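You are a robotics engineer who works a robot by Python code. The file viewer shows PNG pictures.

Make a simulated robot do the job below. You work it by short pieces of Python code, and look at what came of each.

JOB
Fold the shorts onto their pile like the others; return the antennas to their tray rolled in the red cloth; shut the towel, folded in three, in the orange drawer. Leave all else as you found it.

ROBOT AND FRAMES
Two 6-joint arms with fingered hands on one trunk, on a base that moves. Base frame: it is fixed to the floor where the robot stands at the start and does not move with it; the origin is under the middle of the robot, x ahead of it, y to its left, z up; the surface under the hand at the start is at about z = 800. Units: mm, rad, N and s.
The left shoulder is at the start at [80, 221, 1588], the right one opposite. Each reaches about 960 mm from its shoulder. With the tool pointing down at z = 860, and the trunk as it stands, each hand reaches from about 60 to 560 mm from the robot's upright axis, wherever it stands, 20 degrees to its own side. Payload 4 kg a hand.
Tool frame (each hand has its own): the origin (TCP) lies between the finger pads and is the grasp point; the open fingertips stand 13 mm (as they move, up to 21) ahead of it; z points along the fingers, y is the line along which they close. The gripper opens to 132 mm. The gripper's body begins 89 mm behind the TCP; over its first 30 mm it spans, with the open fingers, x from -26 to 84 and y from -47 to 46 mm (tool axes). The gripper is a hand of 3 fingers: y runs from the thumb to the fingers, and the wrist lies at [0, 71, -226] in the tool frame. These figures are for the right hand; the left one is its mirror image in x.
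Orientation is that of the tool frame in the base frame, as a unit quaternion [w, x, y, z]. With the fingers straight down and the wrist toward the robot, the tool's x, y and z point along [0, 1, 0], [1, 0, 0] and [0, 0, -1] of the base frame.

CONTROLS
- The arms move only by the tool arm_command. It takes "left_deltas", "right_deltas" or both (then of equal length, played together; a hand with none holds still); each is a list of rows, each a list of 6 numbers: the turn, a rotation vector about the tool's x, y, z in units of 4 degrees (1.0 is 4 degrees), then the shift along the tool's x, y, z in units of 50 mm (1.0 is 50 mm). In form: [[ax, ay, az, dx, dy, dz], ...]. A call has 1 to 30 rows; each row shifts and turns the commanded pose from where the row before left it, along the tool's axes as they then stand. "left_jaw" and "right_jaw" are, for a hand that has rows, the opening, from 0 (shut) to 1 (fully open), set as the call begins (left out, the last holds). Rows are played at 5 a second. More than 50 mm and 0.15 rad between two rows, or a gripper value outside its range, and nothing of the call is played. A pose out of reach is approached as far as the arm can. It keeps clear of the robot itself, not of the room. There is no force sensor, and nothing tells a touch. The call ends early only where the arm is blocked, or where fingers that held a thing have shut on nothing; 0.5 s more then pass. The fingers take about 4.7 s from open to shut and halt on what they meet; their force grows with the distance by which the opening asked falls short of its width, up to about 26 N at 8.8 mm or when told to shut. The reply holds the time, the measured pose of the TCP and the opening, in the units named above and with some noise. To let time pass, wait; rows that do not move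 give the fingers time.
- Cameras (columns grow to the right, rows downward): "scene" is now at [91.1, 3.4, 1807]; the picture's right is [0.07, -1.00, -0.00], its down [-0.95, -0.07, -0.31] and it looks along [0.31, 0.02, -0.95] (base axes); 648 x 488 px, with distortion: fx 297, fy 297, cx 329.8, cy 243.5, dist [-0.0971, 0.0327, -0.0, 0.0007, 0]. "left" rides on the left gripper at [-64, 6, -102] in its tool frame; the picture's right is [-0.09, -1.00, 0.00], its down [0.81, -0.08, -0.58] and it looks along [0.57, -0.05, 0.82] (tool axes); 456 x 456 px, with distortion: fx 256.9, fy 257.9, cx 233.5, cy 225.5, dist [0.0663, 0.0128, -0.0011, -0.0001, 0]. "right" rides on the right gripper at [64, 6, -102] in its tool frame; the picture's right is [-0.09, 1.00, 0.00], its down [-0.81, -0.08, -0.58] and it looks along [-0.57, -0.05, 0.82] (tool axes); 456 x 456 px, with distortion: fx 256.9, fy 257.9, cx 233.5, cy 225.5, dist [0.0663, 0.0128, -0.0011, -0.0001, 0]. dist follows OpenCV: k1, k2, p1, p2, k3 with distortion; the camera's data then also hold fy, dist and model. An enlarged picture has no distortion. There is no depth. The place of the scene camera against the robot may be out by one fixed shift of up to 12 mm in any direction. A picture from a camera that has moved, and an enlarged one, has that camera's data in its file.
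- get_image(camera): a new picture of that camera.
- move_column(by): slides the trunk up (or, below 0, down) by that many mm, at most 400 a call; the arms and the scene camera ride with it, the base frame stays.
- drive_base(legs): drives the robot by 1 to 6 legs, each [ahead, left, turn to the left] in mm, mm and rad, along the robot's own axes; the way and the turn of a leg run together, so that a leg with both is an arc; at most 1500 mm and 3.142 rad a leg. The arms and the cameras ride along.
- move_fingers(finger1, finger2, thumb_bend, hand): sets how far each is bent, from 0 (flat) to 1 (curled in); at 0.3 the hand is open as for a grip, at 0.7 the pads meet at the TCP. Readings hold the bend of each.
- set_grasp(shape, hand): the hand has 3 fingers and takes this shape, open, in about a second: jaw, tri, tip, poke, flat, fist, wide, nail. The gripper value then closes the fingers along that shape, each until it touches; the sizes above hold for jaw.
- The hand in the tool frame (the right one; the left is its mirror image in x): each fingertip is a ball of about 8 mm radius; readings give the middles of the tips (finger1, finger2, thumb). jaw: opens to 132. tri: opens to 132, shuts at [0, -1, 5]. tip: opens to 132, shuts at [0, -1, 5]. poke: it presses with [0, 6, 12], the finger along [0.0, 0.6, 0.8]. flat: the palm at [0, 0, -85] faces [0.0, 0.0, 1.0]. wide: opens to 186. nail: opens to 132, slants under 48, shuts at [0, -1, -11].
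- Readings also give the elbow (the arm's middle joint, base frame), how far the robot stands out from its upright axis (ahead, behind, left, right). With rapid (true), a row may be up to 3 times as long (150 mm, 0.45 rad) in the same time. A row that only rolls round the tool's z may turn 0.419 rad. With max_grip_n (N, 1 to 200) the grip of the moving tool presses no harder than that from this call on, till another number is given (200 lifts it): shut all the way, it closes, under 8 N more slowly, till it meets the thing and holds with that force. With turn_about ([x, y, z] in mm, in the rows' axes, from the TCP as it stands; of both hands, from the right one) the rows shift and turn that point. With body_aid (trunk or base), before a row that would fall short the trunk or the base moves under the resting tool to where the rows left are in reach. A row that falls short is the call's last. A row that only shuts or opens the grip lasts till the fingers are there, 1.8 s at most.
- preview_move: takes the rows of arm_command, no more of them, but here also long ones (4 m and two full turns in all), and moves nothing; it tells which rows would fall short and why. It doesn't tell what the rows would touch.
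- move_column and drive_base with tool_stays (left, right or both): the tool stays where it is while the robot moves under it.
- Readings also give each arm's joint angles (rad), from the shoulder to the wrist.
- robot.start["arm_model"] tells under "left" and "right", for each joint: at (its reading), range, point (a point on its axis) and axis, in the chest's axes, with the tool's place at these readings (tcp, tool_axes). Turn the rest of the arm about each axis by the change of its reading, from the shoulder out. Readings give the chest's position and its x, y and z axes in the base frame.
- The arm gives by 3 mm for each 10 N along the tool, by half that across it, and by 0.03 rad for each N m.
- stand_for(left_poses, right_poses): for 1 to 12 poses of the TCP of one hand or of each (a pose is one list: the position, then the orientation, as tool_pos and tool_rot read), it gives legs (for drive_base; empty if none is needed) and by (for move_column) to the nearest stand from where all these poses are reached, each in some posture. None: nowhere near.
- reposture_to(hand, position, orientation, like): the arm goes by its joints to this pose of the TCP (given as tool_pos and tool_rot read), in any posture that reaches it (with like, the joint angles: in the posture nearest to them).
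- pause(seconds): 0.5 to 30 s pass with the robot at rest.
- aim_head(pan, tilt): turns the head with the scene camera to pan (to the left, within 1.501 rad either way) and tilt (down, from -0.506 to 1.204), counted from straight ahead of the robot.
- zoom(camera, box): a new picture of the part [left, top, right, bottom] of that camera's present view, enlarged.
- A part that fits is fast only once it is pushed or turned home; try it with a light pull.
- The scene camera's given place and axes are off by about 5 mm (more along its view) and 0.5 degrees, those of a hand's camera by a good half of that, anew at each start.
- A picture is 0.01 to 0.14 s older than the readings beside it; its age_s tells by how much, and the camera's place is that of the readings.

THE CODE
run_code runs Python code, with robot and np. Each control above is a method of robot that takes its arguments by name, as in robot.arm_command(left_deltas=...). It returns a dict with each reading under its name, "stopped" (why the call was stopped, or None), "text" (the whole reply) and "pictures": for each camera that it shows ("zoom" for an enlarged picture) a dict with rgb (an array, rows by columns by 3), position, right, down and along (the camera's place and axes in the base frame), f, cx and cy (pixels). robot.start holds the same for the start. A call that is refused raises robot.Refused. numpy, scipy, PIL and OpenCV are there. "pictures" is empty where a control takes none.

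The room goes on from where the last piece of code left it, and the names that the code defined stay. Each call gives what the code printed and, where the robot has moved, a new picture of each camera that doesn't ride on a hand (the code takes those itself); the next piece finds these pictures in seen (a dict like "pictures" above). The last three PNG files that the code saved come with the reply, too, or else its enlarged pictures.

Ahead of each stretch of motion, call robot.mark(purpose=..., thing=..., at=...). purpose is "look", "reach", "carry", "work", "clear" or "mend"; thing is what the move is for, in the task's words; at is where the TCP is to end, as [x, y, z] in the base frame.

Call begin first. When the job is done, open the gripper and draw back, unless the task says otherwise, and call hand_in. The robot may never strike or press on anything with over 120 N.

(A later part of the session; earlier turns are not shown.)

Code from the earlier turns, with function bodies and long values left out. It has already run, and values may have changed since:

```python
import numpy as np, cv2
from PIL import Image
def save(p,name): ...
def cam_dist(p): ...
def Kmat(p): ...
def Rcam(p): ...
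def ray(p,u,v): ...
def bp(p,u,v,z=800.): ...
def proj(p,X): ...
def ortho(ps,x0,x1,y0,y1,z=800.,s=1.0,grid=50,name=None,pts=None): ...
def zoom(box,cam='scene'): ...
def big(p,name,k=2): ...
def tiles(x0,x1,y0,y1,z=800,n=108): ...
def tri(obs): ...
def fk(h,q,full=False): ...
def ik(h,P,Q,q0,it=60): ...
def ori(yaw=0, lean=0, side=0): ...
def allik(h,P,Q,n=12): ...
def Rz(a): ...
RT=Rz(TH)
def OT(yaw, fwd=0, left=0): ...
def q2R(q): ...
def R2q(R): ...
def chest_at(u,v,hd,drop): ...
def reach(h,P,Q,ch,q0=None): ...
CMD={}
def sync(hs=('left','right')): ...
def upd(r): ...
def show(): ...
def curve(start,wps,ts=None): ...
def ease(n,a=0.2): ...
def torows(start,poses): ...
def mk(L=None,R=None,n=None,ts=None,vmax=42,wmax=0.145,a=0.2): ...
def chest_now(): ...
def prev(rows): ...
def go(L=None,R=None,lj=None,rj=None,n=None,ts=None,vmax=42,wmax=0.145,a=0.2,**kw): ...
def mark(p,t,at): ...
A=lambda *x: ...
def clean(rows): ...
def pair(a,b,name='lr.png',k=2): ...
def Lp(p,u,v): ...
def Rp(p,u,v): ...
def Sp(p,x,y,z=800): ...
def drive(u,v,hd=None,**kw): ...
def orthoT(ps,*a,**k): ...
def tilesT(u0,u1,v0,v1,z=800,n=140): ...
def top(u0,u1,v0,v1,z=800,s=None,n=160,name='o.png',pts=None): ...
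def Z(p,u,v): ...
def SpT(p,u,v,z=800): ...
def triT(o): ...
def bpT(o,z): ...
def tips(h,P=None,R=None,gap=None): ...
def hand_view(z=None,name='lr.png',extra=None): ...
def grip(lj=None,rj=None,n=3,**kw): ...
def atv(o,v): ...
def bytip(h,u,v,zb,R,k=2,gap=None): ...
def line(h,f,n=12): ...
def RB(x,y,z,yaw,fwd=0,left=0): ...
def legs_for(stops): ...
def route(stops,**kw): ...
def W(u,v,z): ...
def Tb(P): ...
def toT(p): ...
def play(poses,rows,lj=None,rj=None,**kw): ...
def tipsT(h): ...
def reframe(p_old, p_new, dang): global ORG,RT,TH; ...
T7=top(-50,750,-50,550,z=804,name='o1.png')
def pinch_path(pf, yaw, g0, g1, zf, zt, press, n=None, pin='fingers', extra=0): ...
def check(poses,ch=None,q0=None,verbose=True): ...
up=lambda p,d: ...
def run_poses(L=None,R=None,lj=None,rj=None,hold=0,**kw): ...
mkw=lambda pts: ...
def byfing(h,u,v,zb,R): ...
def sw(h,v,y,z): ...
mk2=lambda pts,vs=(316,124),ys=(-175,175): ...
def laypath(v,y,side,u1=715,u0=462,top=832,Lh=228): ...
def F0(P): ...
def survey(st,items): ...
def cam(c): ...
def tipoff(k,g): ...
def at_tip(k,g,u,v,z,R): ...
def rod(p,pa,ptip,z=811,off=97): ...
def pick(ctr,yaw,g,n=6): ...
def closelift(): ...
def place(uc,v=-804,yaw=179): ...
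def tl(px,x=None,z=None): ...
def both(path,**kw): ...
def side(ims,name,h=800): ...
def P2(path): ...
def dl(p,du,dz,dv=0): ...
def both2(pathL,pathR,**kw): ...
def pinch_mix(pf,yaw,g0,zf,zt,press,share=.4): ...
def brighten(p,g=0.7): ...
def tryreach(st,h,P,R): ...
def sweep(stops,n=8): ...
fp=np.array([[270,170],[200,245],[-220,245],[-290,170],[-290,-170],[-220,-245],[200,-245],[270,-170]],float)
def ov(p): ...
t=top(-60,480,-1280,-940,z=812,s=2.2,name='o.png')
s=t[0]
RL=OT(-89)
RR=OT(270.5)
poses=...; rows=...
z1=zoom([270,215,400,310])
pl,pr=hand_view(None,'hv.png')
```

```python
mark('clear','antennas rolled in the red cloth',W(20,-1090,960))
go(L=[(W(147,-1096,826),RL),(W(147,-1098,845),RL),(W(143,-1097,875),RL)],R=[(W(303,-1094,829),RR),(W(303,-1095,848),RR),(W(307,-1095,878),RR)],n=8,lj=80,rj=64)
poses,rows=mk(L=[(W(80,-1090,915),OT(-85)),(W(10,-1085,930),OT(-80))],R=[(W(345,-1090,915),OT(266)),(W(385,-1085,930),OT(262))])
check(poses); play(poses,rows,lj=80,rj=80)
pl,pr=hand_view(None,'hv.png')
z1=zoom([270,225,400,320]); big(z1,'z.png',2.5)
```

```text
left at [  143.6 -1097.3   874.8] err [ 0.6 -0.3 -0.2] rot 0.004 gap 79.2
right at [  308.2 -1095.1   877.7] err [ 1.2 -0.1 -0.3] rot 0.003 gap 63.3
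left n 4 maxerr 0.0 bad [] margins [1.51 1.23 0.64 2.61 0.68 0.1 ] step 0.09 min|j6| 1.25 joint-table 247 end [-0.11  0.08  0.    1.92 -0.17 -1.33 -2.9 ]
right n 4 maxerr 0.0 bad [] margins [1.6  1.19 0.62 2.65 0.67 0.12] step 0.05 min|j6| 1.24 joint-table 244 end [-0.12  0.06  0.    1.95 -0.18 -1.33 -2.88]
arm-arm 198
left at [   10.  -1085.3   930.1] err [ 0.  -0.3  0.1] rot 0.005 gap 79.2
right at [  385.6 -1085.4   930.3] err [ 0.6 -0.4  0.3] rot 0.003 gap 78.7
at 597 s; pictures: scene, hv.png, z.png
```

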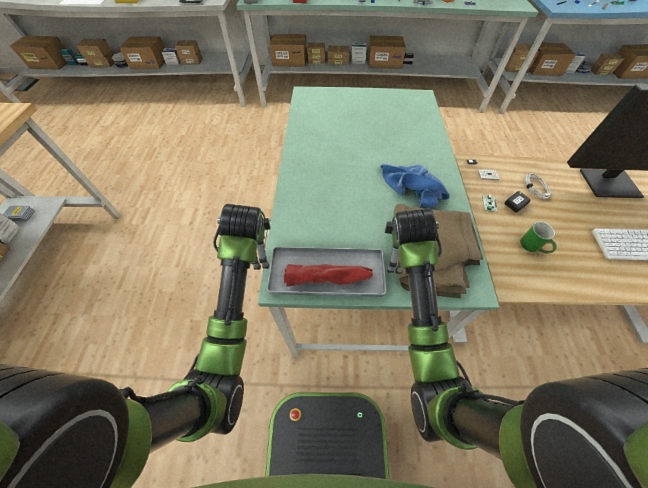

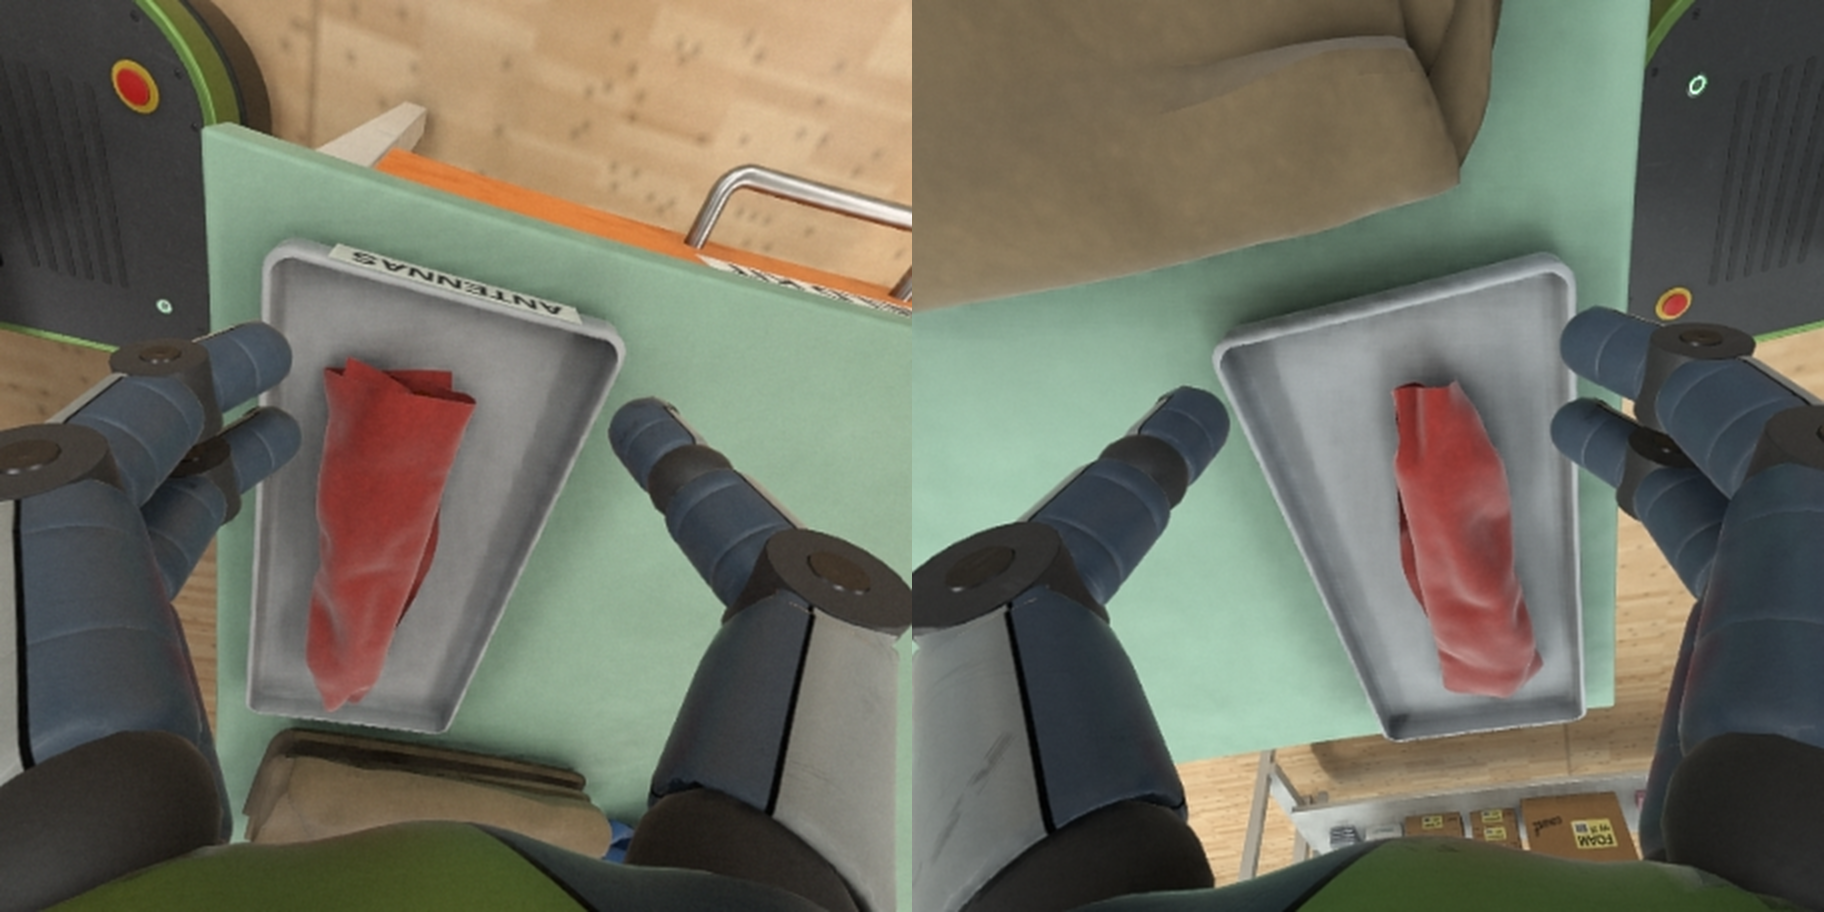

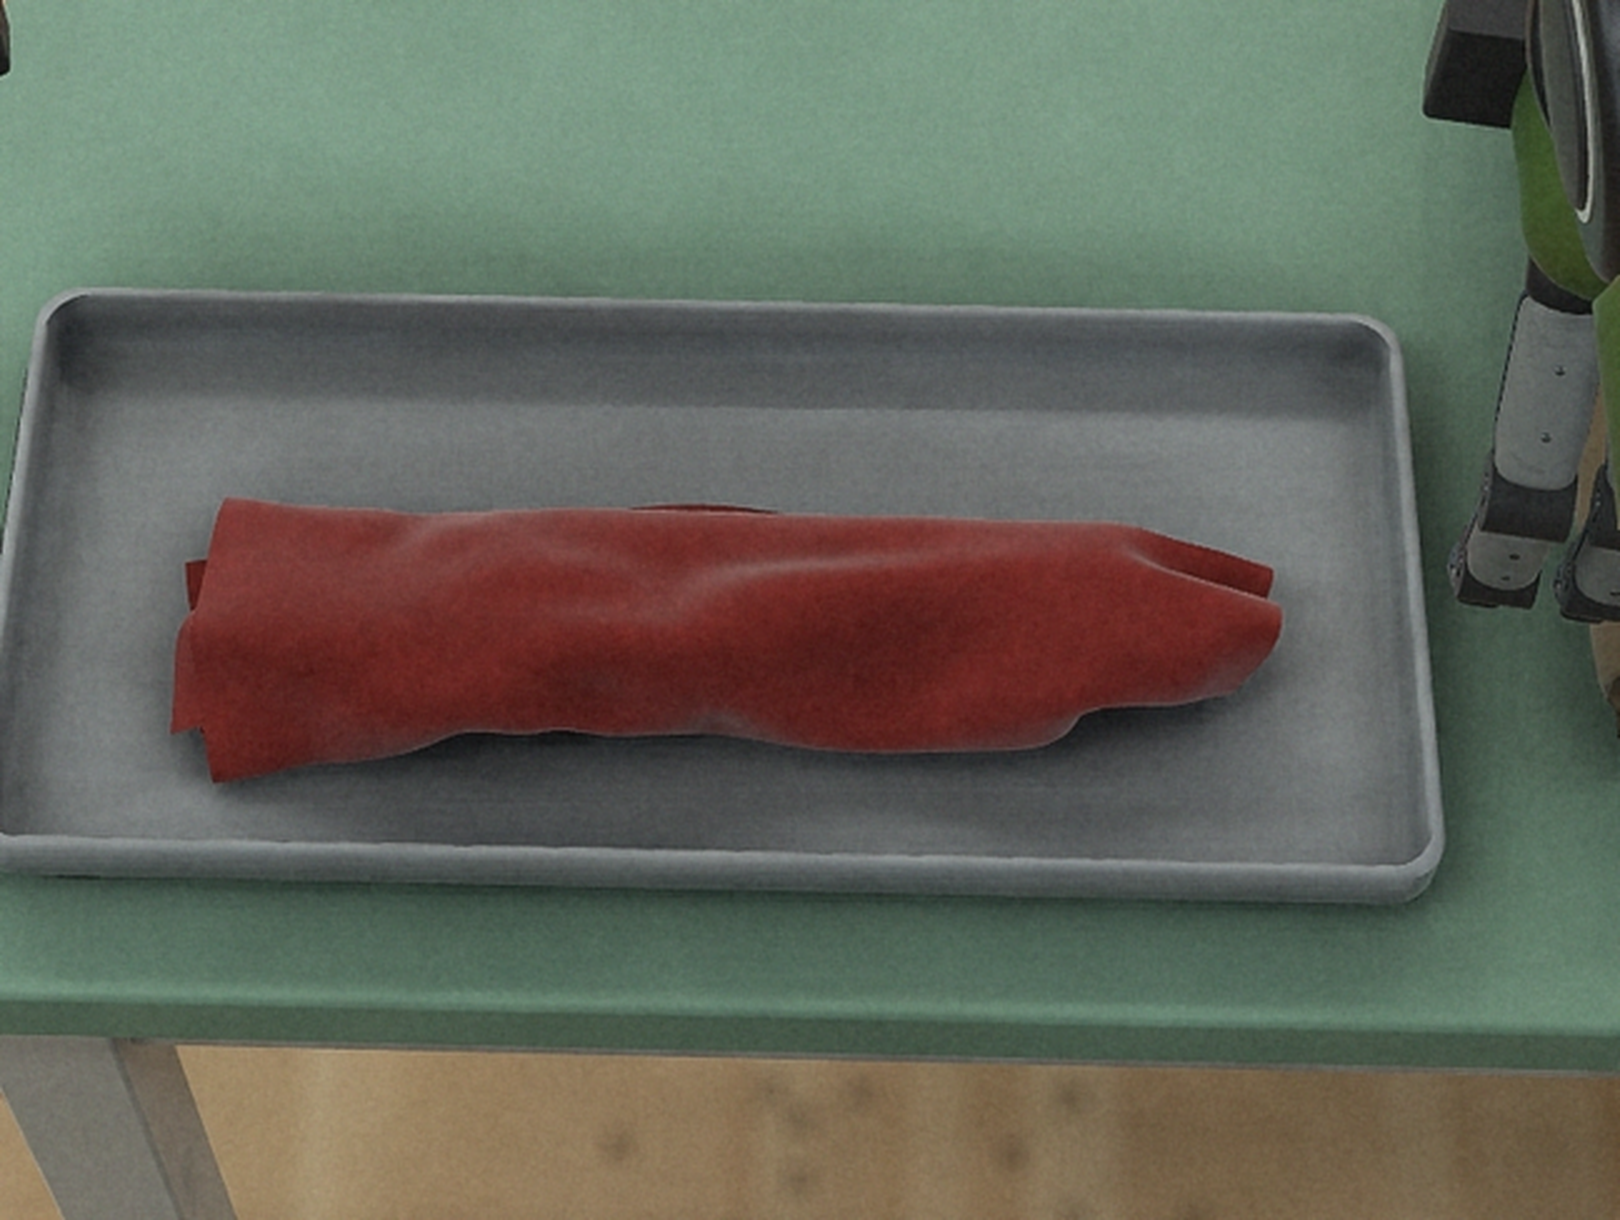

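```python
s=cam('scene'); S20=s
zt_=zoom([370,150,460,218]); ZTW1=zt_
zh=zoom([240,200,300,310]); ZH1=zh
big(zt_,'z.png',2.5)
zl=zoom([320,50,456,186],'left'); ZH2=zl; PL20=pl
side([zh,zl],'z2.png',800)
zc=[zoom([x-20,y-15,x+20,y+15]) for x,y in [(293,87),(433,89),(498,305),(260,303)]]
Image.fromarray(np.vstack([np.hstack([zc[0]['rgb'],zc[1]['rgb']]),np.hstack([zc[3]['rgb'],zc[2]['rgb']])])).save('c.png')
print(zh['rgb'].shape,zl['rgb'].shape,zt_['rgb'].shape)
```

```text
(488, 648, 3) (456, 456, 3) (488, 648, 3)
at 597 s; pictures: z.png, z2.png, c.png
```

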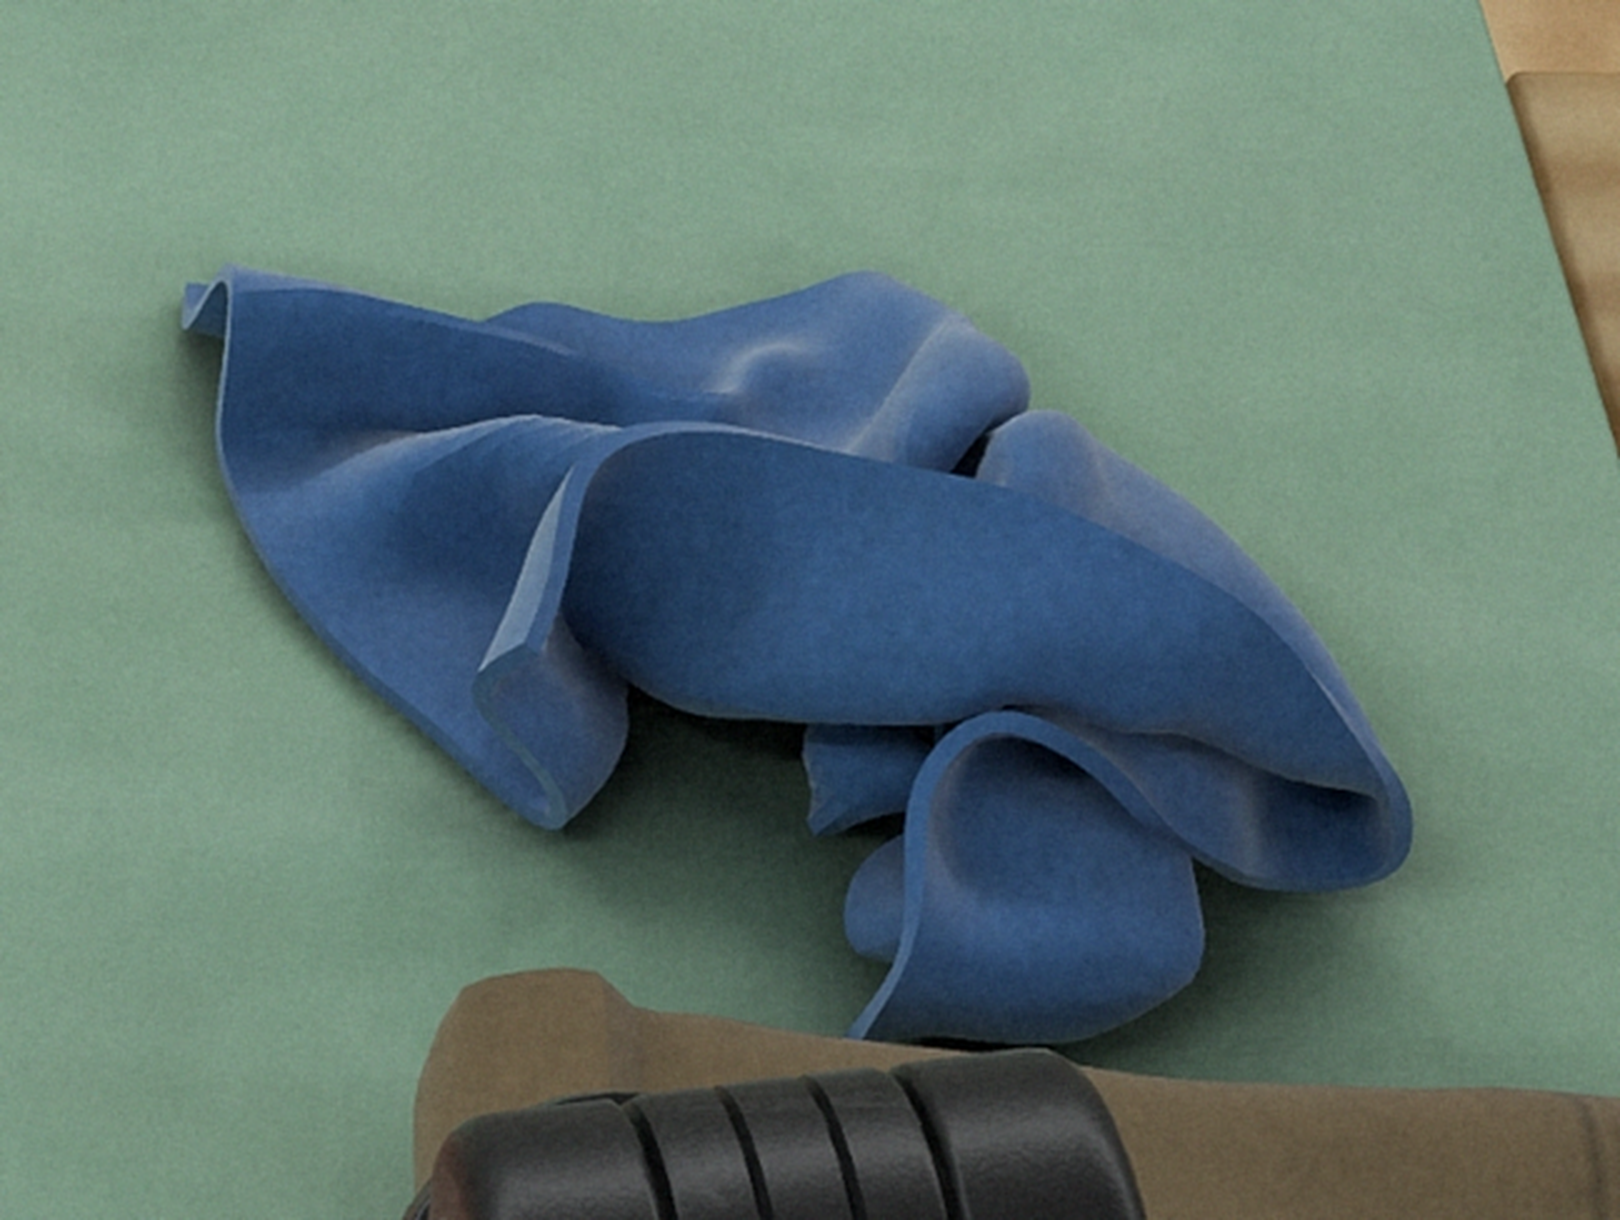

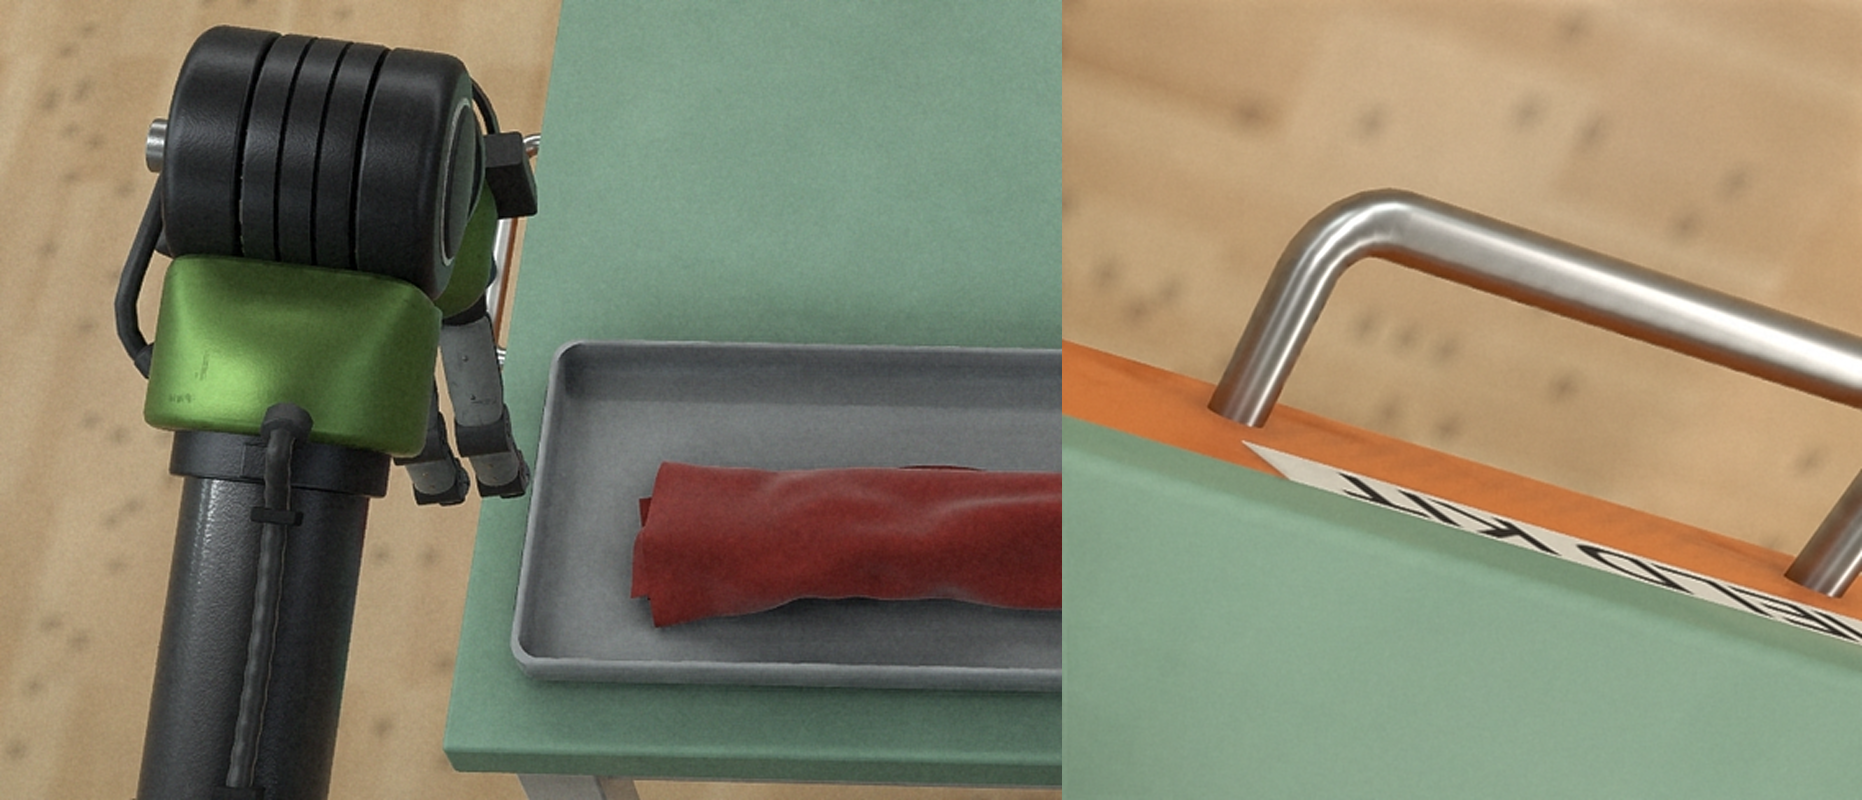

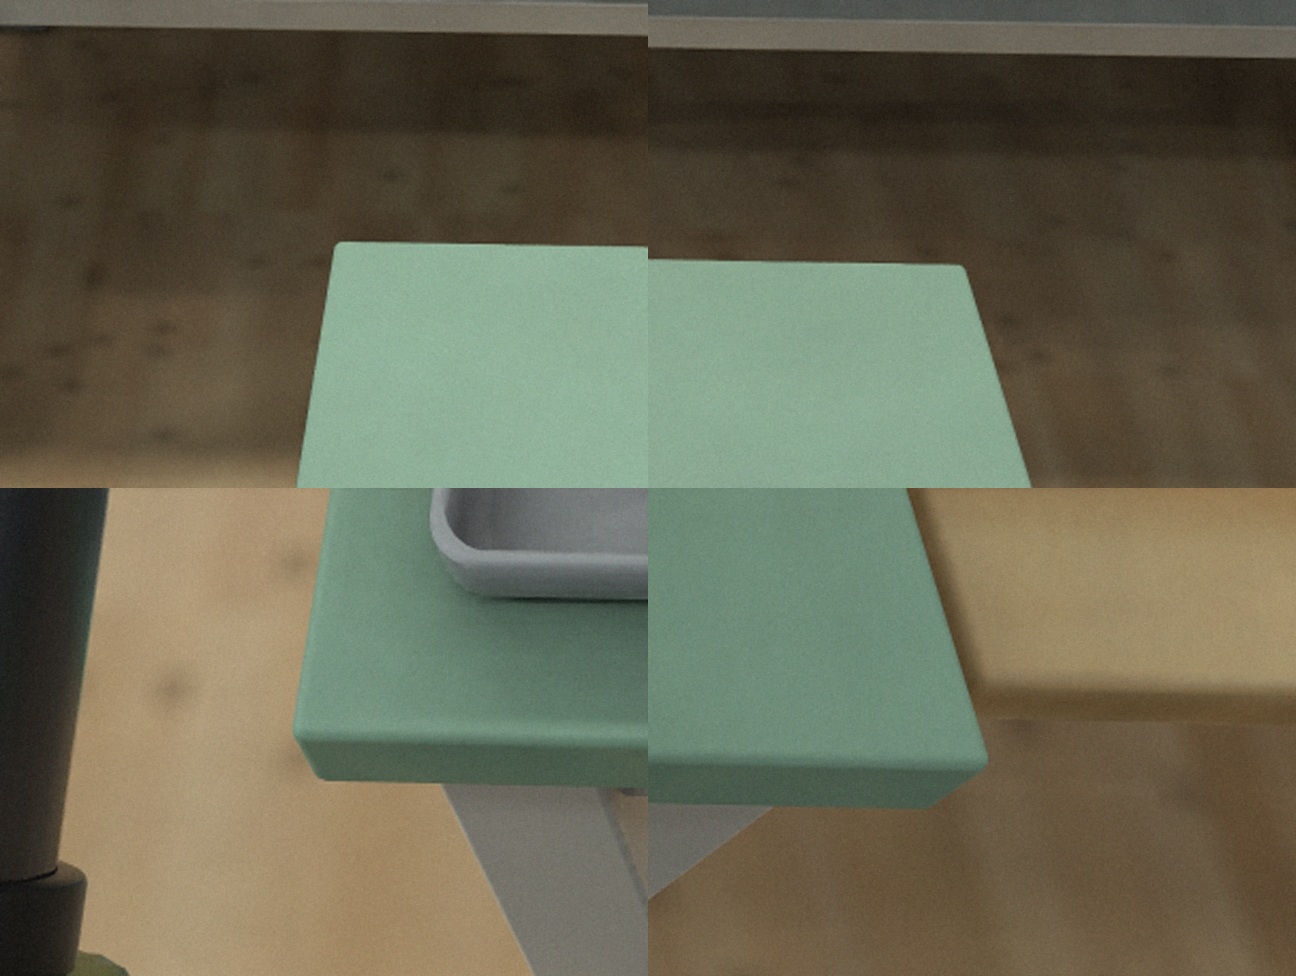

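```python
C=np.array([bpT((zc[0],335,241),801),bpT((zc[1],317,264),801),bpT((zc[2],340,274),801),bpT((zc[3],293,249),801)])[:,:2]
print(C)
N=np.array([[0,0],[745,0],[745,-1200],[0,-1200.]])
def fit2(C,N):
    c,n=C.mean(0),N.mean(0); a=C-c; b=N-n
    ang=np.arctan2((b[:,0]*a[:,1]-b[:,1]*a[:,0]).sum(),(a*b).sum()); return c,n,np.degrees(ang)
c,n,ang=fit2(C,N); print(c,n,ang)
reframe(c,n,ang)
print(np.array([bpT((zc[0],335,241),801),bpT((zc[1],317,264),801),bpT((zc[2],340,274),801),bpT((zc[3],293,249),801)])[:,:2]); show()
def toF(p):
    # copy of a picture with its camera given in the table frame, so that it survives later re-registration
    q=dict(p); q['Fpos']=Tb(p['position']); q['Faxes']={k:RT.T@np.array(p[k]) for k in('right','down','along')}; return q
def fromF(q):
    p=dict(q); p['position']=W(*q['Fpos']); p.update({k:RT@v for k,v in q['Faxes'].items()}); return p
ZTW1=toF(ZTW1); ZH2=toF(ZH2); PL20=toF(PL20)
# handle from the left hand camera + assumed face plane
for z in (715,725,735,745):
    print(z,[bpT((ZH2,(x-1062)*456/800,y*456/800),z)[:2] for x,y in [(1236,417),(1811,586),(1500,262),(1800,350)]])
```

```text
[[  -22.8    22.2]
 [  721.2    17.8]
 [  722.7 -1186.9]
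 [  -18.5 -1188.8]]
[ 350.65  -583.925] [ 372.5 -600. ] 0.07291939617708094
[[-2.0000e-01  6.6000e+00]
 [ 7.4380e+02  1.2000e+00]
 [ 7.4380e+02 -1.2035e+03]
 [ 2.6000e+00 -1.2044e+03]]
left T [   31.2 -1100.9   930.1] y [ 0.17 -0.99  0.  ] z [ 0. -0. -1.] gap 79.2 q [-0.11  0.08  0.    1.93 -0.17 -1.33 -2.9 ] tips [[-12.2, 48.4, 5.1], [11.8, 48.0, 6.4], [-0.8, -49.2, 4.4]]
right T [  406.8 -1101.5   930.3] y [-0.14 -0.99  0.  ] z [ 0. -0. -1.] gap 78.7 q [-0.12  0.05  0.    1.96 -0.18 -1.34 -2.88] tips [[11.8, 47.8, 5.0], [-11.6, 48.1, 4.5], [-0.2, -49.0, 4.3]]
base T [  233. -1640.] hd 91.3 chest z 1417.0 t 596.9 stopped None
715 [array([  12.4, -970.9]), array([  11.7, -839.8]), array([ -24.9, -937.7]), array([ -26.4, -873.8])]
725 [array([  11. , -975.5]), array([  10.4, -848.5]), array([ -25.1, -943.3]), array([ -26.5, -881.5])]
735 [array([   9.7, -980.1]), array([   9.1, -857.3]), array([ -25.2, -949. ]), array([ -26.6, -889.2])]
745 [array([   8.4, -984.7]), array([   7.8, -866. ]), array([ -25.4, -954.7]), array([ -26.7, -896.8])]
at 597 s; pictures: none, as the robot has not moved
```

```python
print('pillar',bpT((T7[0],250+700/4,403/4),0),bpT((T7[0],250+848/4,405/4),0))
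mark('reach','towel',W(430,-620,960))
poses,rows=mk(L=[(W(25,-1085,1010),OT(-72))],R=[(W(440,-1085,1010),OT(254))])
check(poses); play(poses,rows,lj=70,rj=70)
stops=[(-230,-1640,55),(-470,-1230,15),(-330,-690,0)]
cl=[]
for b in sweep(stops):
    pts=np.array([A(b[0],b[1],0)+Rz(b[2])@A(x,y,0) for x,y in fp]); T=np.array([Tb(p) for p in pts])
    dense=np.vstack([np.linspace(T[i],T[(i+1)%8],12) for i in range(8)])
    cl.append((np.hypot(dense[:,0]-20,dense[:,1]+1180).min(),dense[:,1].min()))
print(np.round(cl).T)
```

```text
pillar [ -648.2 -2348.7     0. ] [ -998.3 -2363.2    -0. ]
left n 3 maxerr 0.0 bad [] margins [1.75 1.27 0.56 2.6  0.44 0.13] step 0.08 min|j6| 1.41 joint-table 250 end [-0.12  0.22  0.    2.   -0.26 -1.56 -2.82]
right n 3 maxerr 0.0 bad [] margins [1.77 1.25 0.52 2.64 0.44 0.13] step 0.08 min|j6| 1.41 joint-table 248 end [-0.05  0.19  0.    2.04 -0.22 -1.56 -2.86]
arm-arm 360
left at [   25.4 -1084.7  1009.7] err [ 0.4  0.3 -0.3] rot 0.003 gap 69.7
right at [  440.9 -1085.1  1010.4] err [ 0.9 -0.1  0.4] rot 0.006 gap 68.6
[[  197.   200.   205.   212.   219.   229.   239.   251.   241.   233.
    226.   221.   218.   216.   216.   216.   194.   172.   164.   174.
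    197.   222.   251.   288.]
 [-1955. -1978. -1994. -2004. -2007. -2003. -1992. -1975. -1931. -1884.
  -1836. -1783. -1725. -1662. -1594. -1523. -1449. -1375. -1301. -1227.
  -1153. -1080. -1007.  -935.]]
at 598 s; pictures: scene
```

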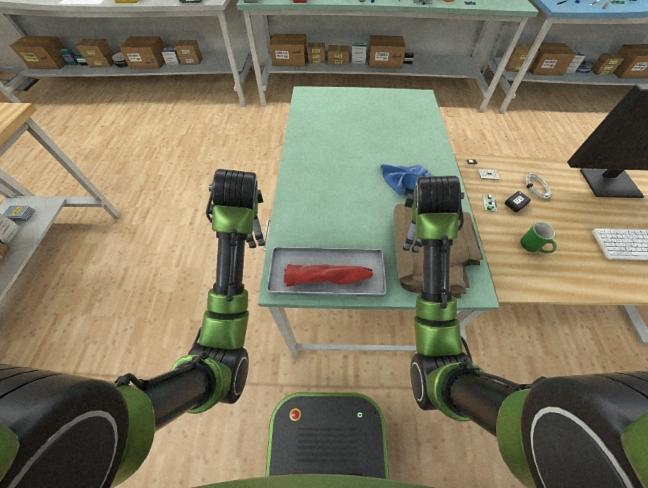

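```python
route(stops); show()
s=cam('scene'); S21=s
cp=proj(s,np.array([W(0,0,801),W(745,0,801),W(745,-1200,801),W(0,-1200,801)]))
zc=[zoom([x-20,y-15,x+20,y+15]) for x,y in cp]
Image.fromarray(np.vstack([np.hstack([zc[1]['rgb'],zc[2]['rgb']]),np.hstack([zc[0]['rgb'],zc[3]['rgb']])])).save('c.png')
c=proj(s,np.array([W(545,-725,830)]))[0]
ZTW2=zoom([c[0]-48,c[1]-36,c[0]+48,c[1]+36]); big(ZTW2,'z.png',2.5)
```

```text
[[-1.3590e+02  4.5053e+02 -6.3000e-01]
 [ 3.9360e+01  4.8327e+02 -7.0000e-01]
 [ 2.0989e+02  5.1859e+02 -2.6000e-01]]
base T [-300. -710.] hd -2.5
left T [ 264.9 -543.8 1010.5] y [-0.97 -0.24  0.  ] z [-0. -0. -1.] gap 69.7 q [-0.12  0.21  0.    2.02 -0.26 -1.57 -2.82] tips [[-11.8, 43.0, 5.1], [11.4, 43.9, 5.3], [0.1, -44.1, 3.4]]
right T [ 236.7 -957.6 1010.2] y [-0.94  0.34 -0.  ] z [ 0.  0. -1.] gap 68.6 q [-0.05  0.18  0.    2.06 -0.22 -1.57 -2.87] tips [[11.7, 41.7, 5.6], [-11.1, 42.5, 4.6], [0.0, -42.6, 4.0]]
base T [-300. -710.] hd -2.5 chest z 1417.0 t 606.2 stopped None
at 606 s; pictures: scene, c.png, z.png
```

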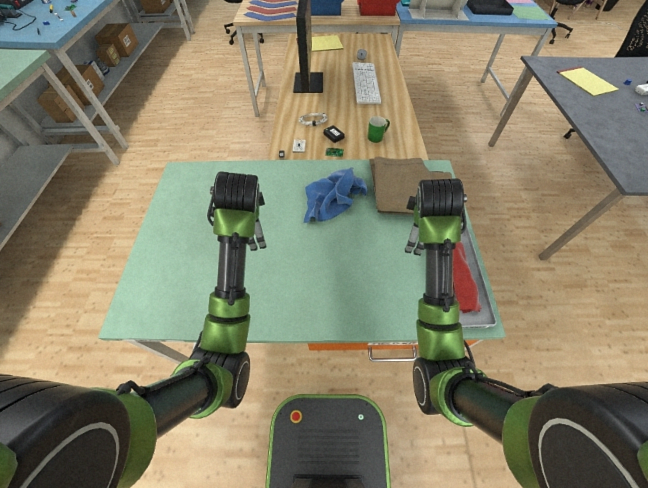

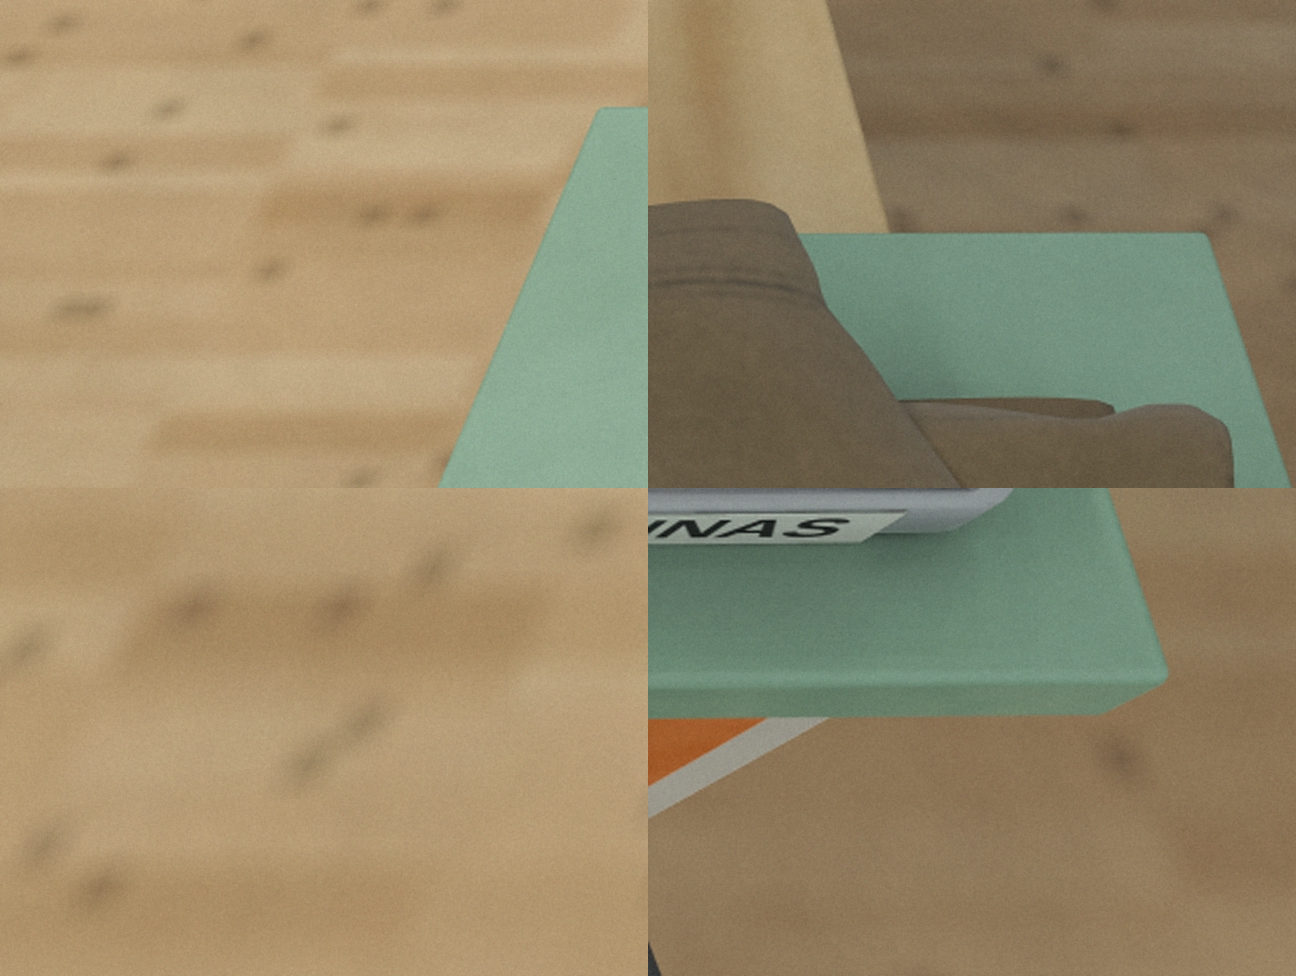

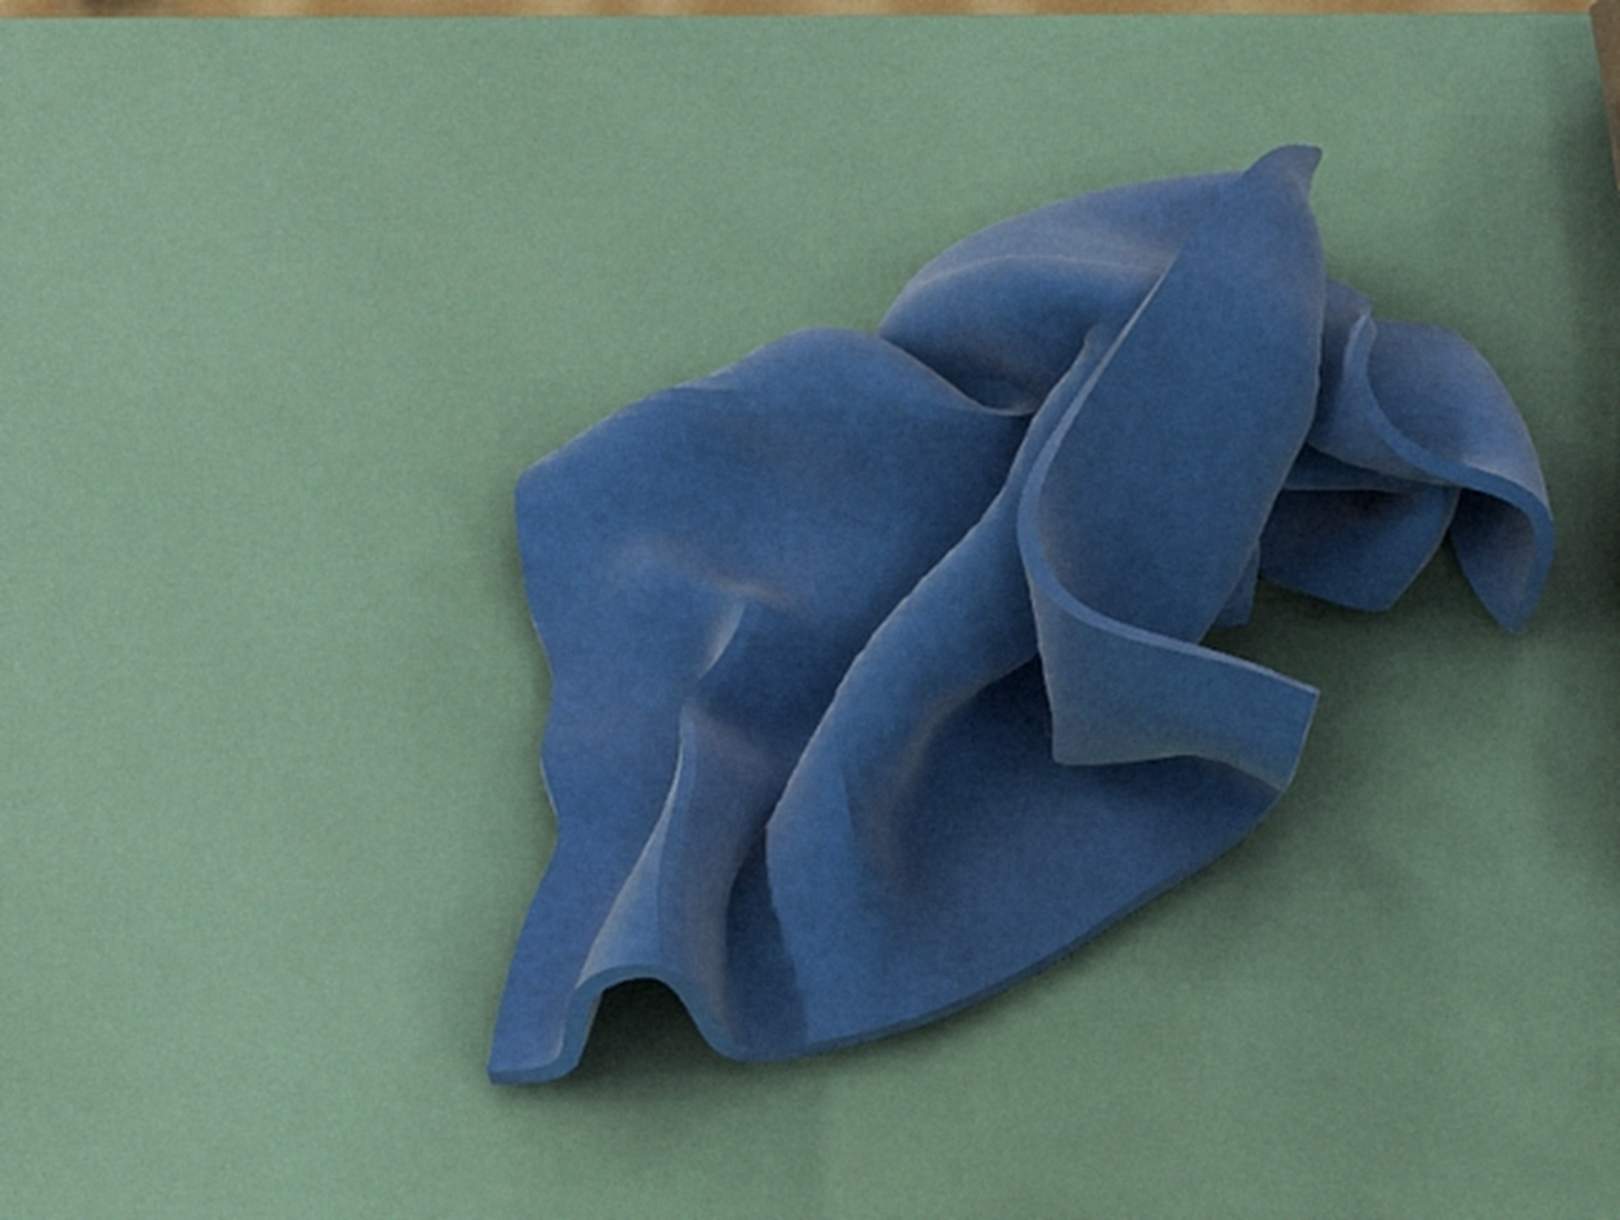

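```python
z0=zoom([80,323,120,353])
g=z0['rgb'].astype(int); m=(g[...,1]>g[...,0]+8)
ys,xs=np.nonzero(m); i=np.argmin(xs-0.3*ys); print(xs[i],ys[i])
C=np.array([bpT((z0,xs[i],ys[i]),801),bpT((zc[1],598,107),801),bpT((zc[2],560,233),801),bpT((zc[3],519,190),801)])[:,:2]; print(C)
c,n,ang=fit2(C,N); print(c,n,ang); reframe(c,n,ang)
print(np.array([bpT((z0,xs[i],ys[i]),801),bpT((zc[1],598,107),801),bpT((zc[2],560,233),801),bpT((zc[3],519,190),801)])[:,:2]); show()
ZTW2=toF(ZTW2)
def z25(p,x,y): return (fromF(p),(x+.5)/2.5-.5,(y+.5)/2.5-.5)
pairs={'A':((186,287),(492,1075)),'ridge':((225,283),(635,970)),'foot':((220,445),(740,1055)),'bend':((560,822),(1285,785)),'K?':((482,672),(1318,692)),'K2?':((530,648),(1318,692)),'Ktop':((680,428),(1027,510)),'far':((1408,820),(1318,152)),'arch':((1000,715),(1362,325))}
for k,(a,b) in pairs.items(): print(k,triT([z25(ZTW1,*a),z25(ZTW2,*b)]))
print('B',bpT(z25(ZTW2,1515,632),803),'leftedge',[bpT(z25(ZTW2,x,y),808) for x,y in[(492,1075),(555,830),(545,680),(518,490)]])
# drawer handle from two views
c=proj(s,np.array([W(-20,-880,720)]))[0]; ZH3=toF(zoom([c[0]-40,c[1]-30,c[0]+40,c[1]+30])); big(ZH3,'z.png',2)
```

```text
293 240
[[   53.1   -36.4]
 [  799.4   -60.7]
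 [  749.7 -1269. ]
 [    9.  -1241.4]]
[ 402.8   -651.875] [ 372.5 -600. ] -2.1630751102073273
[[-2.0000e-01  1.9000e+00]
 [ 7.4650e+02  5.7000e+00]
 [ 7.4240e+02 -1.2036e+03]
 [ 1.3000e+00 -1.2039e+03]]
left T [ 230.6 -497.2 1010.5] y [-0.96 -0.28  0.  ] z [-0. -0. -1.] gap 69.7 q [-0.12  0.21  0.    2.02 -0.26 -1.57 -2.82] tips [[-11.8, 43.0, 5.1], [11.4, 43.9, 5.3], [0.1, -44.1, 3.4]]
right T [ 218.  -911.8 1010.2] y [-0.95  0.3  -0.  ] z [ 0.  0. -1.] gap 68.6 q [-0.05  0.18  0.    2.06 -0.22 -1.57 -2.87] tips [[11.7, 41.7, 5.6], [-11.1, 42.5, 4.6], [0.0, -42.6, 4.0]]
base T [-328. -685.] hd -0.3 chest z 1417.0 t 606.2 stopped None
A (array([ 414.3, -599. ,  806.6]), [0.8, 0.8])
ridge (array([ 417. , -631.1,  838. ]), [0.1, 0.1])
foot (array([ 418.5, -651.6,  807.4]), [0.7, 0.7])
bend (array([ 483.2, -770.5,  815.4]), [0.8, 0.8])
K? (array([ 458.6, -774.5,  869. ]), [4.6, 4.6])
K2? (array([ 464.6, -772.8,  869.4]), [0.5, 0.5])
Ktop (array([ 503.1, -714.3,  878.5]), [2.7, 2.7])
far (array([ 655.5, -784.9,  837. ]), [1.2, 1.2])
arch (array([ 561.3, -788.2,  872.4]), [3.4, 3.4])
B [ 538.9 -825.6  803. ] leftedge [array([ 412.3, -599.5,  808. ]), array([ 478.9, -610.6,  808. ]), array([ 522. , -606.9,  808. ]), array([ 579.3, -598.7,  808. ])]
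at 606 s; pictures: z.png
```

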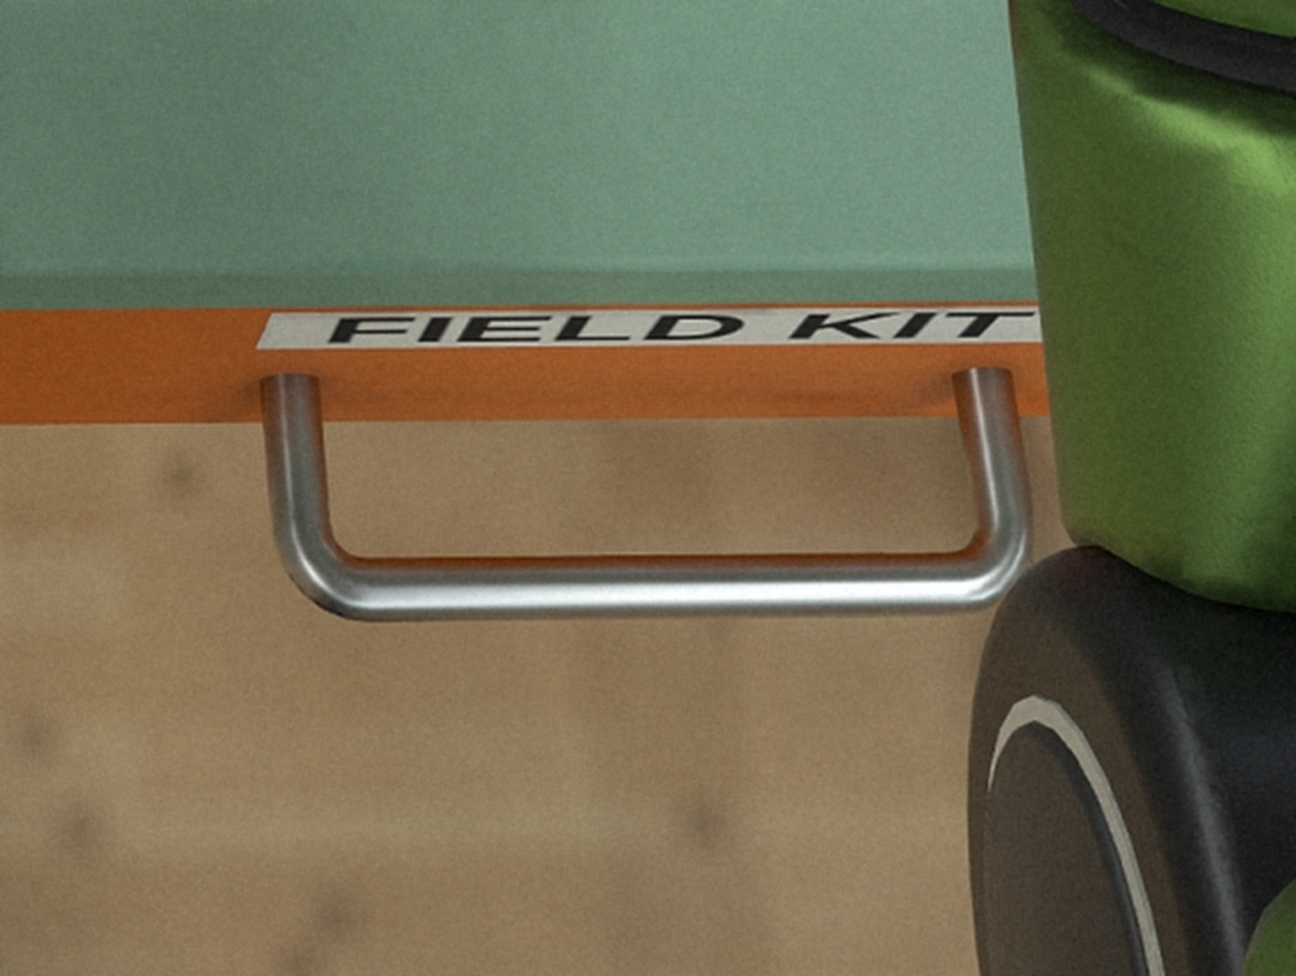

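```python
def epi(pa,xy,pb,zs=range(805,890,10)):
    o=z25(pa,*xy); out=[]
    for z in zs:
        X=bp(*o,z); q=proj(fromF(pb),X)[0]*2.5; out.append((z,Tb(X)[:2].round(0).tolist(),q.round(0).tolist()))
    return out
for xy in [(1285,788),(1055,762),(1200,755),(1180,650),(1080,605)]:
    print(xy,epi(ZTW2,xy,ZTW1,range(835,890,10)))
h2=lambda x,y:(fromF(ZH2),(x-1062)*456/800,y*456/800)
h3=lambda x,y:(fromF(ZH3),x/2-.25,y/2-.25)
print('posts',triT([h2(1236,417),h3(981,376)]),triT([h2(1811,586),h3(289,382)]))
survey((-328,-685,0,170),[('K','right',W(478,-750,848),OT(158,10,8)),('K0','right',W(478,-750,848),OT(158,0,0)),('A','left',W(440,-622,814),OT(-170)),('A2','left',W(440,-622,814),OT(-100))])
for drop in (170,60,0):
  survey((-328,-685,0,drop),[('hang','right',W(200,-810,1330),OT(175,50)),('hang','left',W(200,-560,1330),OT(-175,50)),('hang2','right',W(60,-810,1250),OT(175,30)),('hang3','right',W(60,-810,1330),OT(175,30))])
```

```text
(1285, 788) [(835, [467.0, -768.0], [504.0, 748.0]), (845, [459.0, -767.0], [473.0, 711.0]), (855, [450.0, -766.0], [442.0, 674.0]), (865, [442.0, -765.0], [411.0, 636.0]), (875, [434.0, -764.0], [379.0, 598.0]), (885, [425.0, -763.0], [346.0, 559.0])]
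(1055, 762) [(835, [475.0, -719.0], [516.0, 581.0]), (845, [466.0, -719.0], [486.0, 546.0]), (855, [458.0, -719.0], [455.0, 510.0]), (865, [449.0, -718.0], [424.0, 474.0]), (875, [441.0, -718.0], [393.0, 438.0]), (885, [432.0, -718.0], [361.0, 401.0])]
(1200, 755) [(835, [476.0, -751.0], [539.0, 686.0]), (845, [468.0, -750.0], [508.0, 650.0]), (855, [459.0, -749.0], [477.0, 614.0]), (865, [451.0, -748.0], [446.0, 577.0]), (875, [442.0, -747.0], [414.0, 539.0]), (885, [434.0, -747.0], [381.0, 501.0])]
(1180, 650) [(835, [506.0, -747.0], [676.0, 678.0]), (845, [497.0, -747.0], [644.0, 642.0]), (855, [488.0, -746.0], [613.0, 605.0]), (865, [479.0, -745.0], [580.0, 568.0]), (875, [471.0, -744.0], [548.0, 531.0]), (885, [462.0, -744.0], [514.0, 492.0])]
(1080, 605) [(835, [519.0, -726.0], [724.0, 606.0]), (845, [510.0, -725.0], [693.0, 570.0]), (855, [501.0, -725.0], [661.0, 535.0]), (865, [492.0, -724.0], [629.0, 498.0]), (875, [483.0, -724.0], [597.0, 462.0]), (885, [474.0, -724.0], [564.0, 424.0])]
posts (array([  11.9, -958.3,  685.7]), [4.4, 4.4]) (array([  11.4, -815.6,  686. ]), [4.2, 4.2])
(-328, -685, 0, 170)
  K          right err 19 minmargin 0.00 (j3) [-0.25  1.09  0.    0.03 -0.85 -0.38 -1.75] wrist [ 698.  -65. -323.]
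  K0         right err 53 minmargin 0.00 (j3) [-0.27  1.08  0.    0.03 -0.6  -0.62 -2.12] wrist [ 693.  -47. -324.]
  A          left  err 29 minmargin 0.00 (j3) [-0.27  1.02  0.    0.03 -0.55 -0.47 -2.31] wrist [ 672.   59. -366.]
  A2         left  err 86 minmargin 0.00 (j3) [-0.32  1.06  0.    0.03 -0.66 -1.27 -1.17] wrist [ 677.   21. -339.]
(-328, -685, 0, 170)
  hang       right err 41 minmargin 0.00 (j3) [-0.43  0.38  0.    2.57 -0.49 -1.48 -3.  ] wrist [ 329. -104.   -5.]
  hang       left  err 44 minmargin 0.00 (j3) [-0.41  0.38  0.    2.57 -0.47 -1.48 -3.  ] wrist [331. 109.  -6.]
  hang2      right err 134 minmargin 0.00 (j3) [-0.69  0.2   0.    2.57 -0.75 -1.91 -3.  ] wrist [287. -48. -56.]
  hang3      right err 117 minmargin 0.00 (j3) [-0.68  0.65  0.    2.57 -0.86 -2.01 -3.  ] wrist [287. -51.  69.]
(-328, -685, 0, 60)
  hang       right err 11 minmargin 0.00 (j3) [-0.43 -0.01  0.    2.57 -0.56 -1.08 -2.79] wrist [ 308. -113. -111.]
  hang       left  err 14 minmargin 0.00 (j3) [-0.41 -0.02  0.    2.57 -0.54 -1.08 -2.8 ] wrist [ 309.  119. -112.]
  hang2      right err 118 minmargin 0.00 (j3) [-0.67 -0.32  0.    2.57 -0.69 -1.42 -2.67] wrist [ 240.  -90. -183.]
  hang3      right err 149 minmargin 0.00 (j3) [-0.67  0.03  0.    2.57 -0.7  -1.78 -2.97] wrist [ 279.  -59. -100.]
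(-328, -685, 0, 0)
  hang       right err 0 minmargin 0.07 (j3) [-0.43 -0.17  0.    2.5  -0.65 -0.88 -2.62] wrist [ 303. -116. -166.]
  hang       left  err 0 minmargin 0.06 (j3) [-0.41 -0.17  0.    2.5  -0.63 -0.87 -2.63] wrist [ 303.  122. -166.]
  hang2      right err 56 minmargin 0.00 (j3) [-0.67 -0.46  0.    2.57 -0.73 -1.21 -2.49] wrist [ 219. -107. -210.]
  hang3      right err 132 minmargin 0.00 (j3) [-0.67 -0.25  0.    2.57 -0.68 -1.5  -2.74] wrist [ 249.  -82. -168.]
at 606 s; pictures: none, as the robot has not moved
```

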